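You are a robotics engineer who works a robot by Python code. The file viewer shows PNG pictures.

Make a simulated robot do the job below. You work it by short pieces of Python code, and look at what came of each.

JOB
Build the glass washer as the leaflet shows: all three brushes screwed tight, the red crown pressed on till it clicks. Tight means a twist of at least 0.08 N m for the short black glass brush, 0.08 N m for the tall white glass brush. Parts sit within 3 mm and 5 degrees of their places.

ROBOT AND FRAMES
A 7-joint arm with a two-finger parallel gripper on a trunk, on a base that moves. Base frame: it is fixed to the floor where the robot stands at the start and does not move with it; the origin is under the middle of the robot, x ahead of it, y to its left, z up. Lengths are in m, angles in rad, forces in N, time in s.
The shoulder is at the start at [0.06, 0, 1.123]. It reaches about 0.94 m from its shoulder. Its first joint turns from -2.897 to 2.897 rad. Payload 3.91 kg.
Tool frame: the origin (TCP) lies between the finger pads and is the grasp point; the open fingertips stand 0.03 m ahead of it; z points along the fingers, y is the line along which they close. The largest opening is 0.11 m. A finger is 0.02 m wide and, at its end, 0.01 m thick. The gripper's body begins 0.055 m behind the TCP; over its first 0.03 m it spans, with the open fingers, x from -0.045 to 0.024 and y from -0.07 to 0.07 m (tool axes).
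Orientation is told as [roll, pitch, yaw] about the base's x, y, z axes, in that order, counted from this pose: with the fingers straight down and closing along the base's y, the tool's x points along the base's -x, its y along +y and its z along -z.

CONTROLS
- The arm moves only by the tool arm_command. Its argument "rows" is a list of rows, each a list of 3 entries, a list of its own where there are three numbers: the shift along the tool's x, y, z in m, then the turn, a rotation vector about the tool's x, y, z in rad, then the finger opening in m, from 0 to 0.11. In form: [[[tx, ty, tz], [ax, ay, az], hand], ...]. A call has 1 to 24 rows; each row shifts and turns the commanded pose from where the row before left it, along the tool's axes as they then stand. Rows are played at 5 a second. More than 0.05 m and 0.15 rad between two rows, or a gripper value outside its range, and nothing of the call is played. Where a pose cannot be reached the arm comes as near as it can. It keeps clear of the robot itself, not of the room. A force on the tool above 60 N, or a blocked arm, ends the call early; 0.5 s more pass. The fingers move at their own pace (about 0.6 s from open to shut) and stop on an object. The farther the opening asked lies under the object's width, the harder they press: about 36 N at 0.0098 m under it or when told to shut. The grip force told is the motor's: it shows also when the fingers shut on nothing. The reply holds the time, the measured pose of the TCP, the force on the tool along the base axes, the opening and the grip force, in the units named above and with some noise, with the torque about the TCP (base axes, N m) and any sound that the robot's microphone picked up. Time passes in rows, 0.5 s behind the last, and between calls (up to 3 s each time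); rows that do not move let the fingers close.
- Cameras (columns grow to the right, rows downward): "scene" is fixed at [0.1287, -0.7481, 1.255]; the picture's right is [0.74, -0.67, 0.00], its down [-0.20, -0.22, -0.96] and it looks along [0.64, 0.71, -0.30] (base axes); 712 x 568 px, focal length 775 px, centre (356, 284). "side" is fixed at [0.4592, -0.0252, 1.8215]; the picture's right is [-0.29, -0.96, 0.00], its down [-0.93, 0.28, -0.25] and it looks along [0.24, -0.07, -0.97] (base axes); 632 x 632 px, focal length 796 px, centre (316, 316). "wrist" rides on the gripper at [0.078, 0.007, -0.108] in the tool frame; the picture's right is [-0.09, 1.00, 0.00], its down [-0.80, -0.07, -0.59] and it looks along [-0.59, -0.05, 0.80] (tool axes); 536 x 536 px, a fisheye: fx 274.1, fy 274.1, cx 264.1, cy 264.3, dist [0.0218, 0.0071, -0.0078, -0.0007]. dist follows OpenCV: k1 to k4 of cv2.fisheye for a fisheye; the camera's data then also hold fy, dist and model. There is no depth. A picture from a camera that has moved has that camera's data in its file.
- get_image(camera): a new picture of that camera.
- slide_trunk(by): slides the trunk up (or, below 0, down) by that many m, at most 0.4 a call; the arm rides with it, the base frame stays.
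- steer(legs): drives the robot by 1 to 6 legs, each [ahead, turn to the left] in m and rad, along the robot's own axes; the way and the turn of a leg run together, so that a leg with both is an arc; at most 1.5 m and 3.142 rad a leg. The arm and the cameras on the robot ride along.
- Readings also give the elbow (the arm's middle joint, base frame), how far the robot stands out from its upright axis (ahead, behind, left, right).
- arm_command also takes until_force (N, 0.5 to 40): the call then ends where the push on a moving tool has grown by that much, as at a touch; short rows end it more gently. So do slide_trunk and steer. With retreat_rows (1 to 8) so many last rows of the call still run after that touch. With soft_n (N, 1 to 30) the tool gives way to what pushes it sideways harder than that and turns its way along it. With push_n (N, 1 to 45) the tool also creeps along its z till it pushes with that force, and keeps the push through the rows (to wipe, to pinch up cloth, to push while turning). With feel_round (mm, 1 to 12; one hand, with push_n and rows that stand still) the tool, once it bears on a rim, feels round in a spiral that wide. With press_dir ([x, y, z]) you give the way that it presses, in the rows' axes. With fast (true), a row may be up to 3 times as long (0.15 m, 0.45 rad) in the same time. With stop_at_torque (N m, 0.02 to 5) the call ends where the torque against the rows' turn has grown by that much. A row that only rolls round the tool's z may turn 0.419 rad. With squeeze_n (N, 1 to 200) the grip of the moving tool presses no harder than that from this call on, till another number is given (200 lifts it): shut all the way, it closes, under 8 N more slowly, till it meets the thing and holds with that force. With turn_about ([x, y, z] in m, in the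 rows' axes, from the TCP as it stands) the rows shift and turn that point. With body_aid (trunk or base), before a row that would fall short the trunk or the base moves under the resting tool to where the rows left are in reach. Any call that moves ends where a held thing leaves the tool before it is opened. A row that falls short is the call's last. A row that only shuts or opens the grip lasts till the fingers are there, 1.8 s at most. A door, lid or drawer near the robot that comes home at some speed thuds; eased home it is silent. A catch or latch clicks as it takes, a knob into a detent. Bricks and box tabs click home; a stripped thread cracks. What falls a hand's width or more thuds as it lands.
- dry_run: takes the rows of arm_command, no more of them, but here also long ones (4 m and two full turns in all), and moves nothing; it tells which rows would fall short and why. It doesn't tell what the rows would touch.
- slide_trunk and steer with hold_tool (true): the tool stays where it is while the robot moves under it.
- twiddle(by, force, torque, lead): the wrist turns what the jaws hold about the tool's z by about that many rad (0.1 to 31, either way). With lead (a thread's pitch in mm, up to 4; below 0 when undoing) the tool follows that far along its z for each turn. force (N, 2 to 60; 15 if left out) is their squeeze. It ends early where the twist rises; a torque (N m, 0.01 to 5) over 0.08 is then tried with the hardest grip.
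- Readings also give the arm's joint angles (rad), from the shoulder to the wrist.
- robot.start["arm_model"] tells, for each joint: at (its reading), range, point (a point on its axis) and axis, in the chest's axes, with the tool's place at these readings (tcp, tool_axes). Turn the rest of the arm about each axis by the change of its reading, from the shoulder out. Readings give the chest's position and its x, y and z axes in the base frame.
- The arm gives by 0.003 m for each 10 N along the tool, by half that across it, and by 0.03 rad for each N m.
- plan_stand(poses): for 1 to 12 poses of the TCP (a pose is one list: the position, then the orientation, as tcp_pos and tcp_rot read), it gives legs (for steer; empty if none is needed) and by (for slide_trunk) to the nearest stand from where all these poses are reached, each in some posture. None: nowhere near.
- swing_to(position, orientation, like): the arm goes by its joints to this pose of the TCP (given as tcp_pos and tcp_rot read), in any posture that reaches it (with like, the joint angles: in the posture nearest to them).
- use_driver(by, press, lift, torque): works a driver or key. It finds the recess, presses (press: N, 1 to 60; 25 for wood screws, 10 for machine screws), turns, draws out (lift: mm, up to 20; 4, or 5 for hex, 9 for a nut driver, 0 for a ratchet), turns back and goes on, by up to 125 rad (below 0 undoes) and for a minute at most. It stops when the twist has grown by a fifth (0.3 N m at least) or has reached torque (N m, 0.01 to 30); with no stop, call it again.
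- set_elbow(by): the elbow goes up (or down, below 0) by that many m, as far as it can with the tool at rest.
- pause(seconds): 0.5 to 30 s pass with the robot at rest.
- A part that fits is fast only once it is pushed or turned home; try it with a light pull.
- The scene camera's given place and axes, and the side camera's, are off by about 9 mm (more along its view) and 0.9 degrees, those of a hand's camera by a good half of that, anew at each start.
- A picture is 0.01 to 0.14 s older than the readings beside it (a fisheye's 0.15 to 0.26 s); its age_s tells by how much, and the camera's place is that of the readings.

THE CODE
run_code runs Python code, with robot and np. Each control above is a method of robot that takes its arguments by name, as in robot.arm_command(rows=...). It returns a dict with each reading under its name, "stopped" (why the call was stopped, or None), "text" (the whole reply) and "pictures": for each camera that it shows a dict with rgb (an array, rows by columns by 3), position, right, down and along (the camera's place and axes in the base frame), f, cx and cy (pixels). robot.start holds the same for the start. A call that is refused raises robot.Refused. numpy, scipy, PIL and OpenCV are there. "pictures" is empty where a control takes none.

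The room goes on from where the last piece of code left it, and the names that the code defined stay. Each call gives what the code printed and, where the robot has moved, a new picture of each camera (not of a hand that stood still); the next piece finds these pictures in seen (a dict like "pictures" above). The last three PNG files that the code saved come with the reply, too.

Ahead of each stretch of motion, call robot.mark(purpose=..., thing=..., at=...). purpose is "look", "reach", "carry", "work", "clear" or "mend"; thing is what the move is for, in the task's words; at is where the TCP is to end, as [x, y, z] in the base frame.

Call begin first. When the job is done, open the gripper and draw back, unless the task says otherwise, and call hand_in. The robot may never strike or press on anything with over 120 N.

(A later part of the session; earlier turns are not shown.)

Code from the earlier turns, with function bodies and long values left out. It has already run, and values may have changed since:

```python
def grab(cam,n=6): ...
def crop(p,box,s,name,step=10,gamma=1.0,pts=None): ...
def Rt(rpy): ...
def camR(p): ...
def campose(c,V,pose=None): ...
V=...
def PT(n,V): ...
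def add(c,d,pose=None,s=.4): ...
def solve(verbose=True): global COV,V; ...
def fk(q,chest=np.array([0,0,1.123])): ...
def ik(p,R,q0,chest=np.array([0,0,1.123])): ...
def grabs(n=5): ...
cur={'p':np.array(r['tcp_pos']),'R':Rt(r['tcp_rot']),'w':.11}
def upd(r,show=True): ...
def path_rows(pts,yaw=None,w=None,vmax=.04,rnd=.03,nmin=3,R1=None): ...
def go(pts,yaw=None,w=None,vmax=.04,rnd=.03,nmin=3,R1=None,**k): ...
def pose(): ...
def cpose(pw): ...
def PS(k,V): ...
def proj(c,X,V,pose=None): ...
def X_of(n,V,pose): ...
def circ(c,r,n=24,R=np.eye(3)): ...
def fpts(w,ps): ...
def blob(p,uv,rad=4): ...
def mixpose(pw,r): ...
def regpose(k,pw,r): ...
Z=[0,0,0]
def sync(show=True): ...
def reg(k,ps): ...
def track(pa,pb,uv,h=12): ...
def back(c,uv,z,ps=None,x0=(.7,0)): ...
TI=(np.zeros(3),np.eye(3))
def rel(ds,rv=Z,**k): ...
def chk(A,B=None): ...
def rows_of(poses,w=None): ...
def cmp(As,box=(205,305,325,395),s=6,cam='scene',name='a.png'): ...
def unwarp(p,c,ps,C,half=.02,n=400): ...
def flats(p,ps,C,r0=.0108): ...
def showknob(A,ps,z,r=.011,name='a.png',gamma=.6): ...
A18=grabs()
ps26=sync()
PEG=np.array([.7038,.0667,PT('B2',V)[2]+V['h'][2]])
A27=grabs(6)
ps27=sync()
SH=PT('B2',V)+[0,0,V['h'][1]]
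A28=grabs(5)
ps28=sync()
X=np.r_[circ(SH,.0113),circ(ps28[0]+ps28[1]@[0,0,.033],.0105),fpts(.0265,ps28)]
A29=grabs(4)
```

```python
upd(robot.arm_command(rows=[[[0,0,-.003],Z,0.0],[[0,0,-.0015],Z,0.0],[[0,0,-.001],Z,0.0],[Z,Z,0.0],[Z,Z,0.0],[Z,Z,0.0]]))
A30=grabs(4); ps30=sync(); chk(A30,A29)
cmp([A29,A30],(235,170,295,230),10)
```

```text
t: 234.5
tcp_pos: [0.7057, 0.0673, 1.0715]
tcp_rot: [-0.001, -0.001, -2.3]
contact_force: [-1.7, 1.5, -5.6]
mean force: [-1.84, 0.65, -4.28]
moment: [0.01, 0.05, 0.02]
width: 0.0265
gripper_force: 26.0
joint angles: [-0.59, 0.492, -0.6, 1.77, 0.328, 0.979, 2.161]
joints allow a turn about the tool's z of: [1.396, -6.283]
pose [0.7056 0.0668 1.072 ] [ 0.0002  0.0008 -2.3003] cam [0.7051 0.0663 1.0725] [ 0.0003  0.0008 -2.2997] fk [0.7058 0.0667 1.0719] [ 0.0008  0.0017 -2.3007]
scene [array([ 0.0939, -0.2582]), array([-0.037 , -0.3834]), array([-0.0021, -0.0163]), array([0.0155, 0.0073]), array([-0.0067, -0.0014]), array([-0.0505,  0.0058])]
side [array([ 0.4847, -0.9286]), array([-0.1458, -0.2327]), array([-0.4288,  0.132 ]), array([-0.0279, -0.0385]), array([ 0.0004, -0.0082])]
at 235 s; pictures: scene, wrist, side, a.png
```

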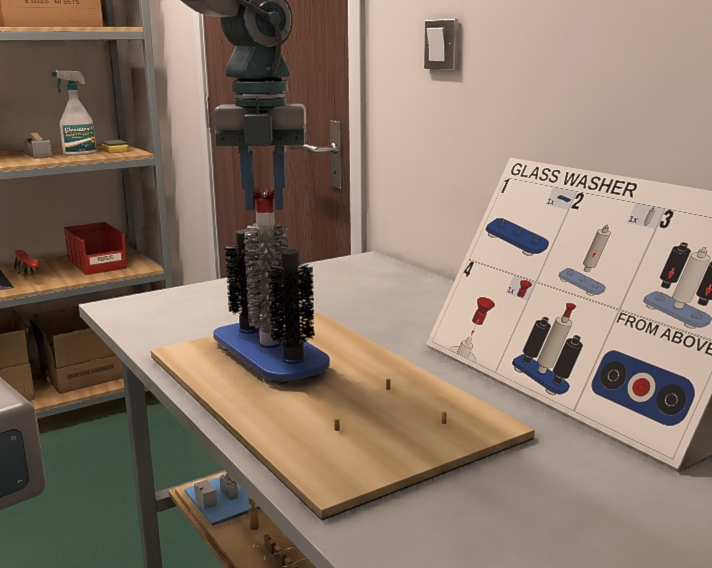

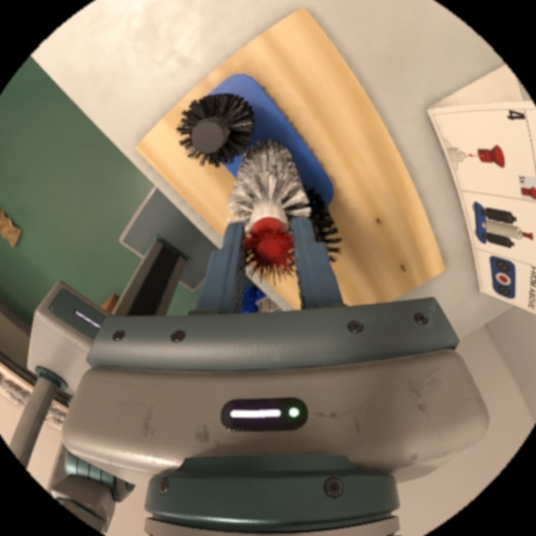

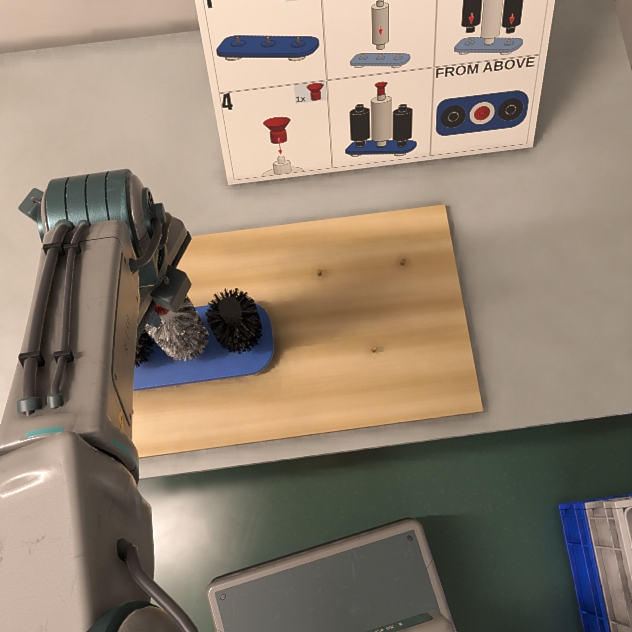

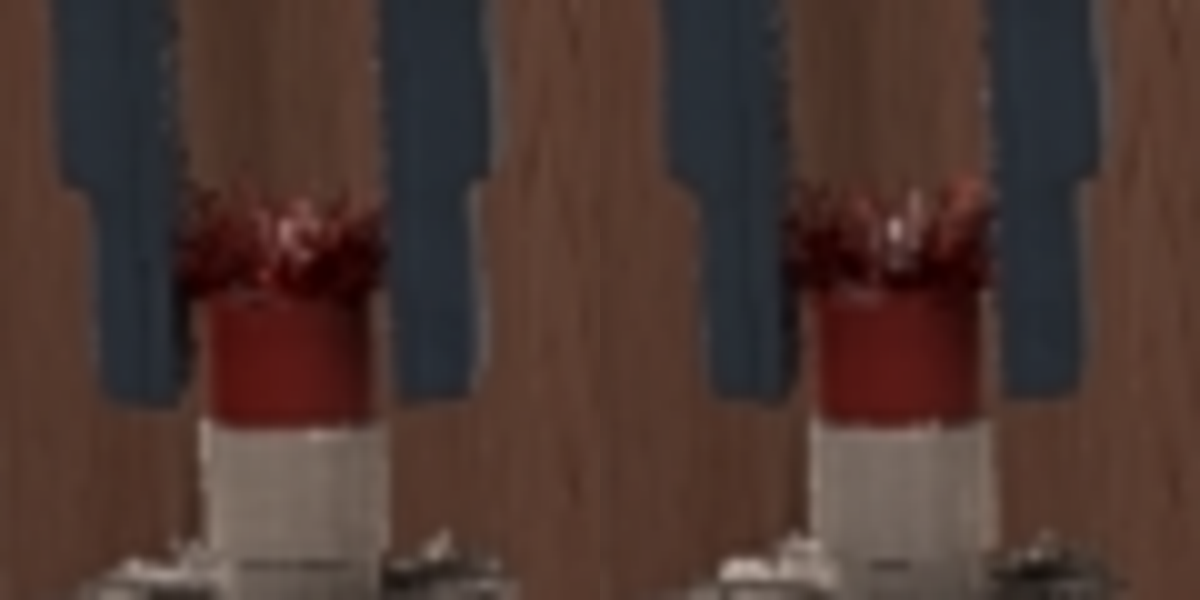

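```python
robot.mark(purpose="clear",thing="red crown",at=[.62,-.04,1.17])
pre=[[(cur['R'].T@[-.001,0,-.0015]).tolist(),Z,0.0],[Z,Z,.06]]; cur['w']=.06
upd(robot.arm_command(rows=pre+path_rows([[.7056,.0668,1.15],[.62,-.04,1.17]],rnd=.03,vmax=.035)))
A31=grabs(8); sync(); chk(A31,A18)
B=[PT('B%d'%i,V) for i in(1,2,3)]
X=np.r_[circ(B[0]+[0,0,V['h'][0]],.011),circ(B[2]+[0,0,V['h'][0]],.011),circ(SH+[0,0,.0186],.0065,12)]
crop(A31['side'],(80,270,290,400),7,'c.png',gamma=.8,pts=proj('side',X,V))
crop(A31['scene'],(200,175,340,395),6,'b.png',gamma=.7,pts=proj('scene',X,V))
crop(A31['wrist'],(190,30,360,200),6,'a.png',gamma=.7)
```

```text
t: 237.4
tcp_pos: [0.6192, -0.0386, 1.1708]
tcp_rot: [-0.001, 0.001, -2.3]
contact_force: [-0.4, 0.6, 0.6]
moment: [-0.01, 0.0, 0.0]
width: 0.0596
gripper_force: 0.1
joint angles: [-0.567, 0.136, -0.73, 1.925, 0.101, 1.117, 2.101]
joints allow a turn about the tool's z of: [0.873, -5.061]
pose [ 0.6182 -0.0404  1.1701] [-0.0002  0.0007 -2.3017] cam [ 0.6181 -0.0404  1.1701] [ 0.0006  0.0014 -2.2992] fk [ 0.6177 -0.0412  1.1698] [-0.0001  0.0002 -2.3038]
scene [array([0.1242, 0.0717]), array([0.0606, 0.1047]), array([ 0.0013, -0.0092]), array([0.0067, 0.0295]), array([0.0133, 0.0002]), array([-0.9089, -0.153 ])]
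side [array([-22.5329,  -7.2623]), array([ -25.5914, -115.2162]), array([-15.069, 184.032]), array([0.0516, 0.0037]), array([0.8703, 3.9255])]
at 237 s; pictures: scene, wrist, side, c.png, b.png, a.png
```

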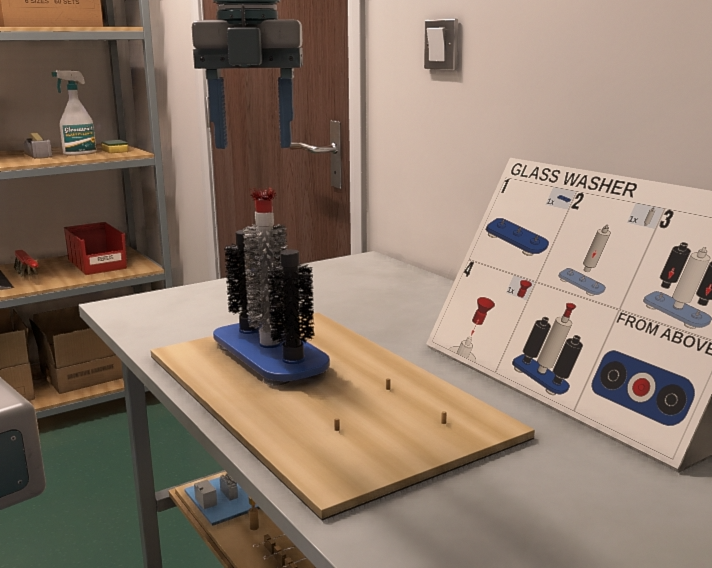

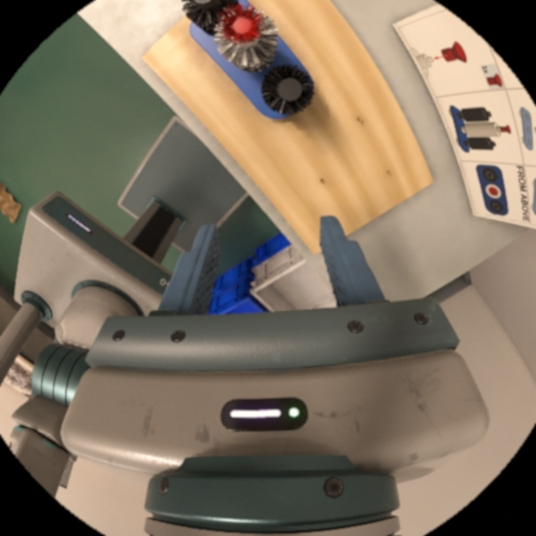

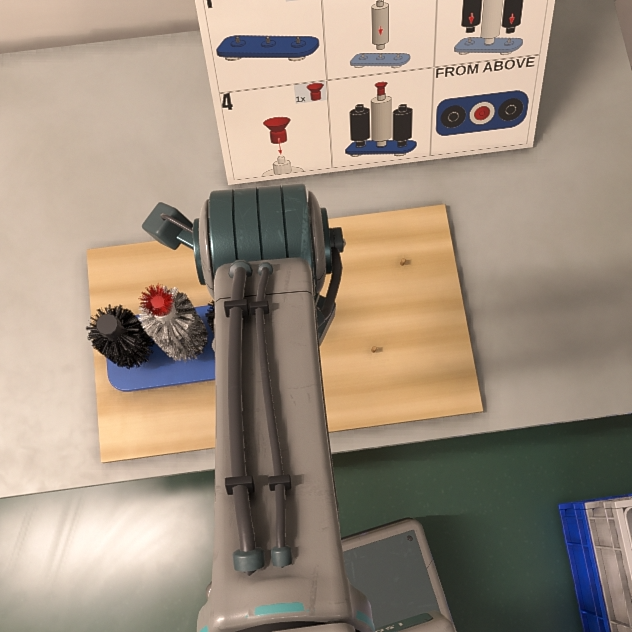

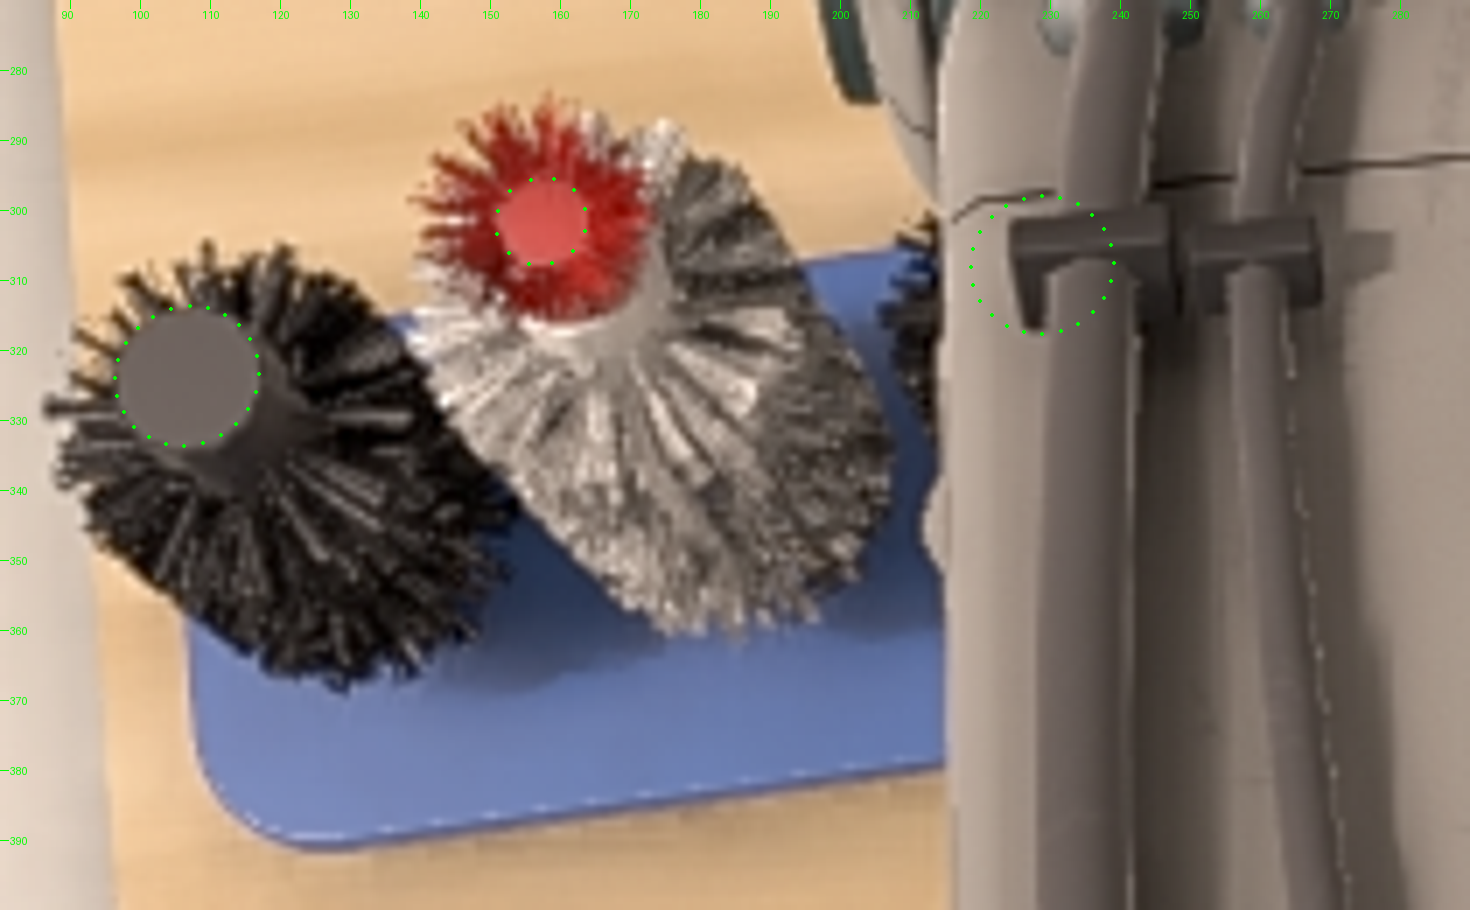

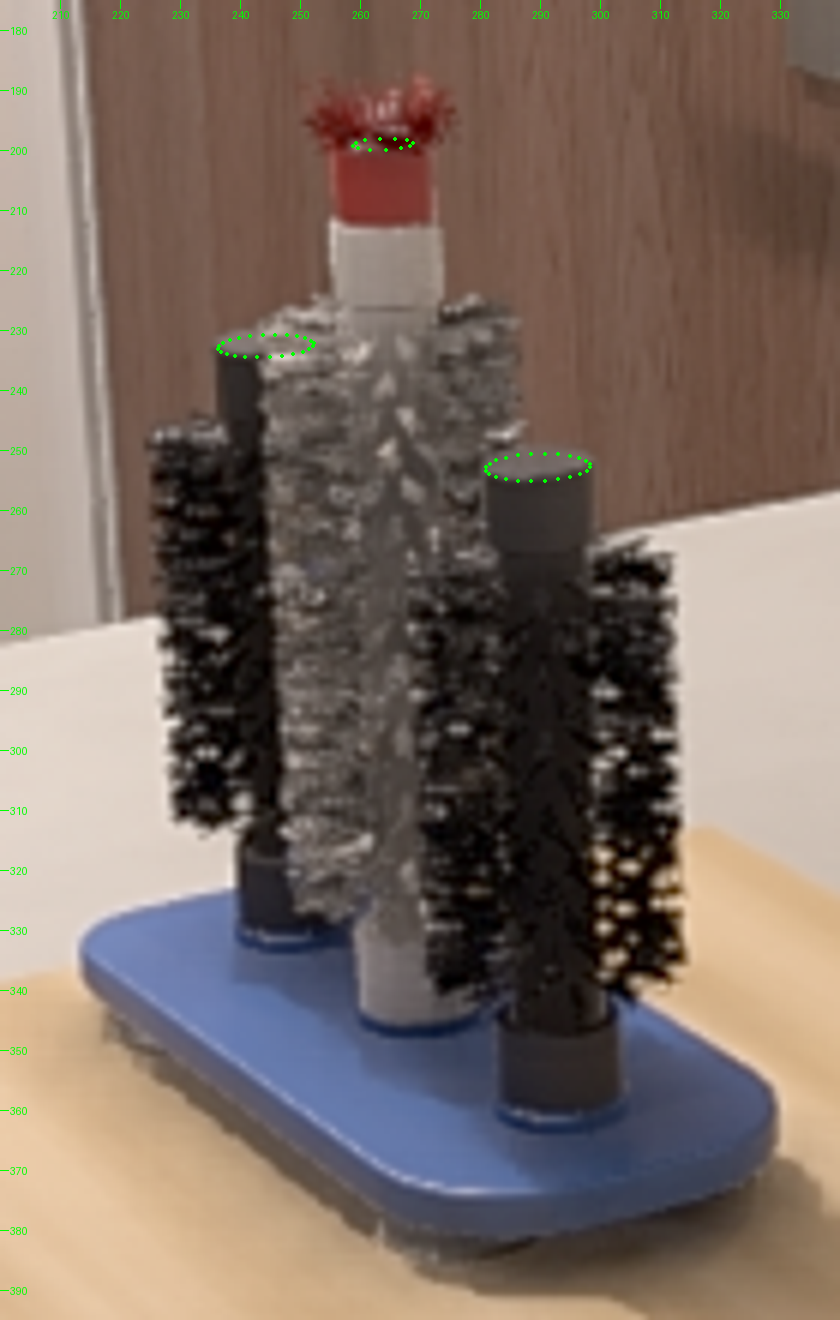

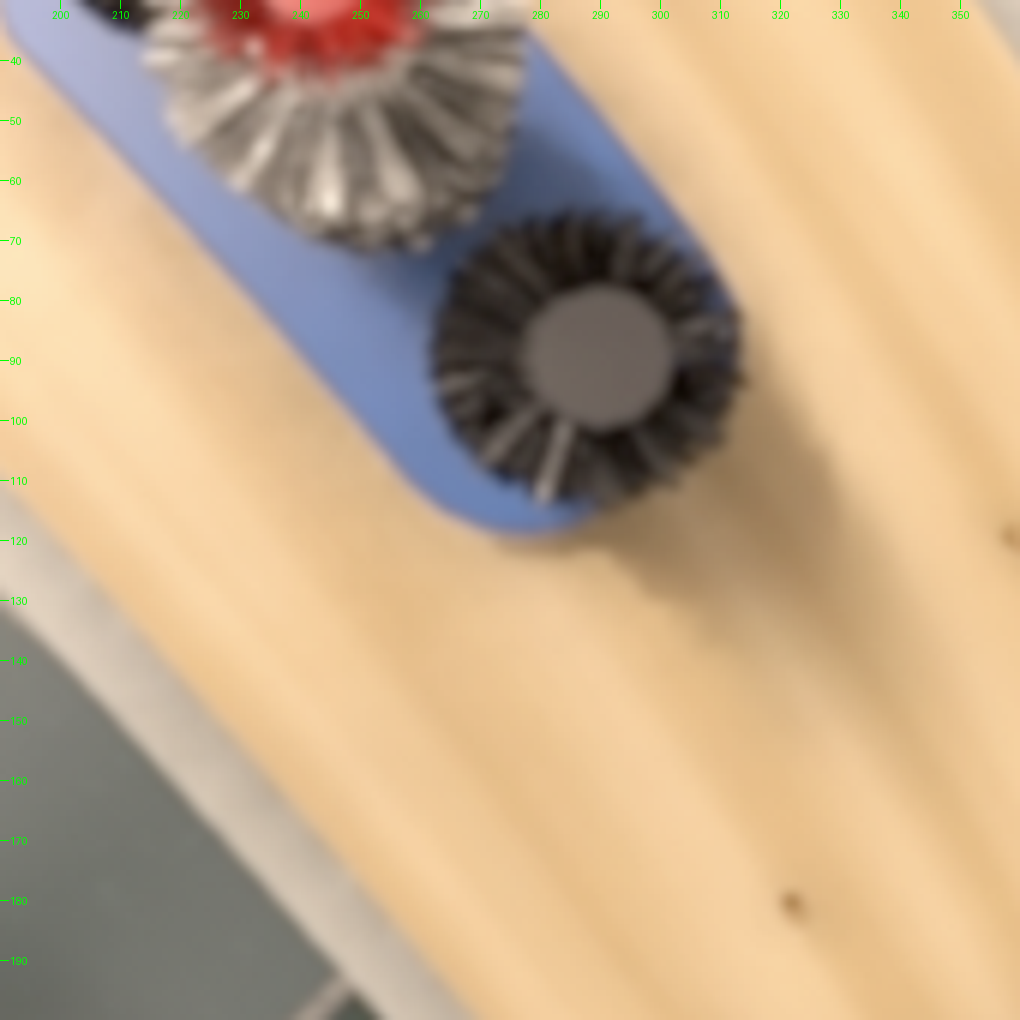

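Request:
hand_in()

```text
Handed in.
```

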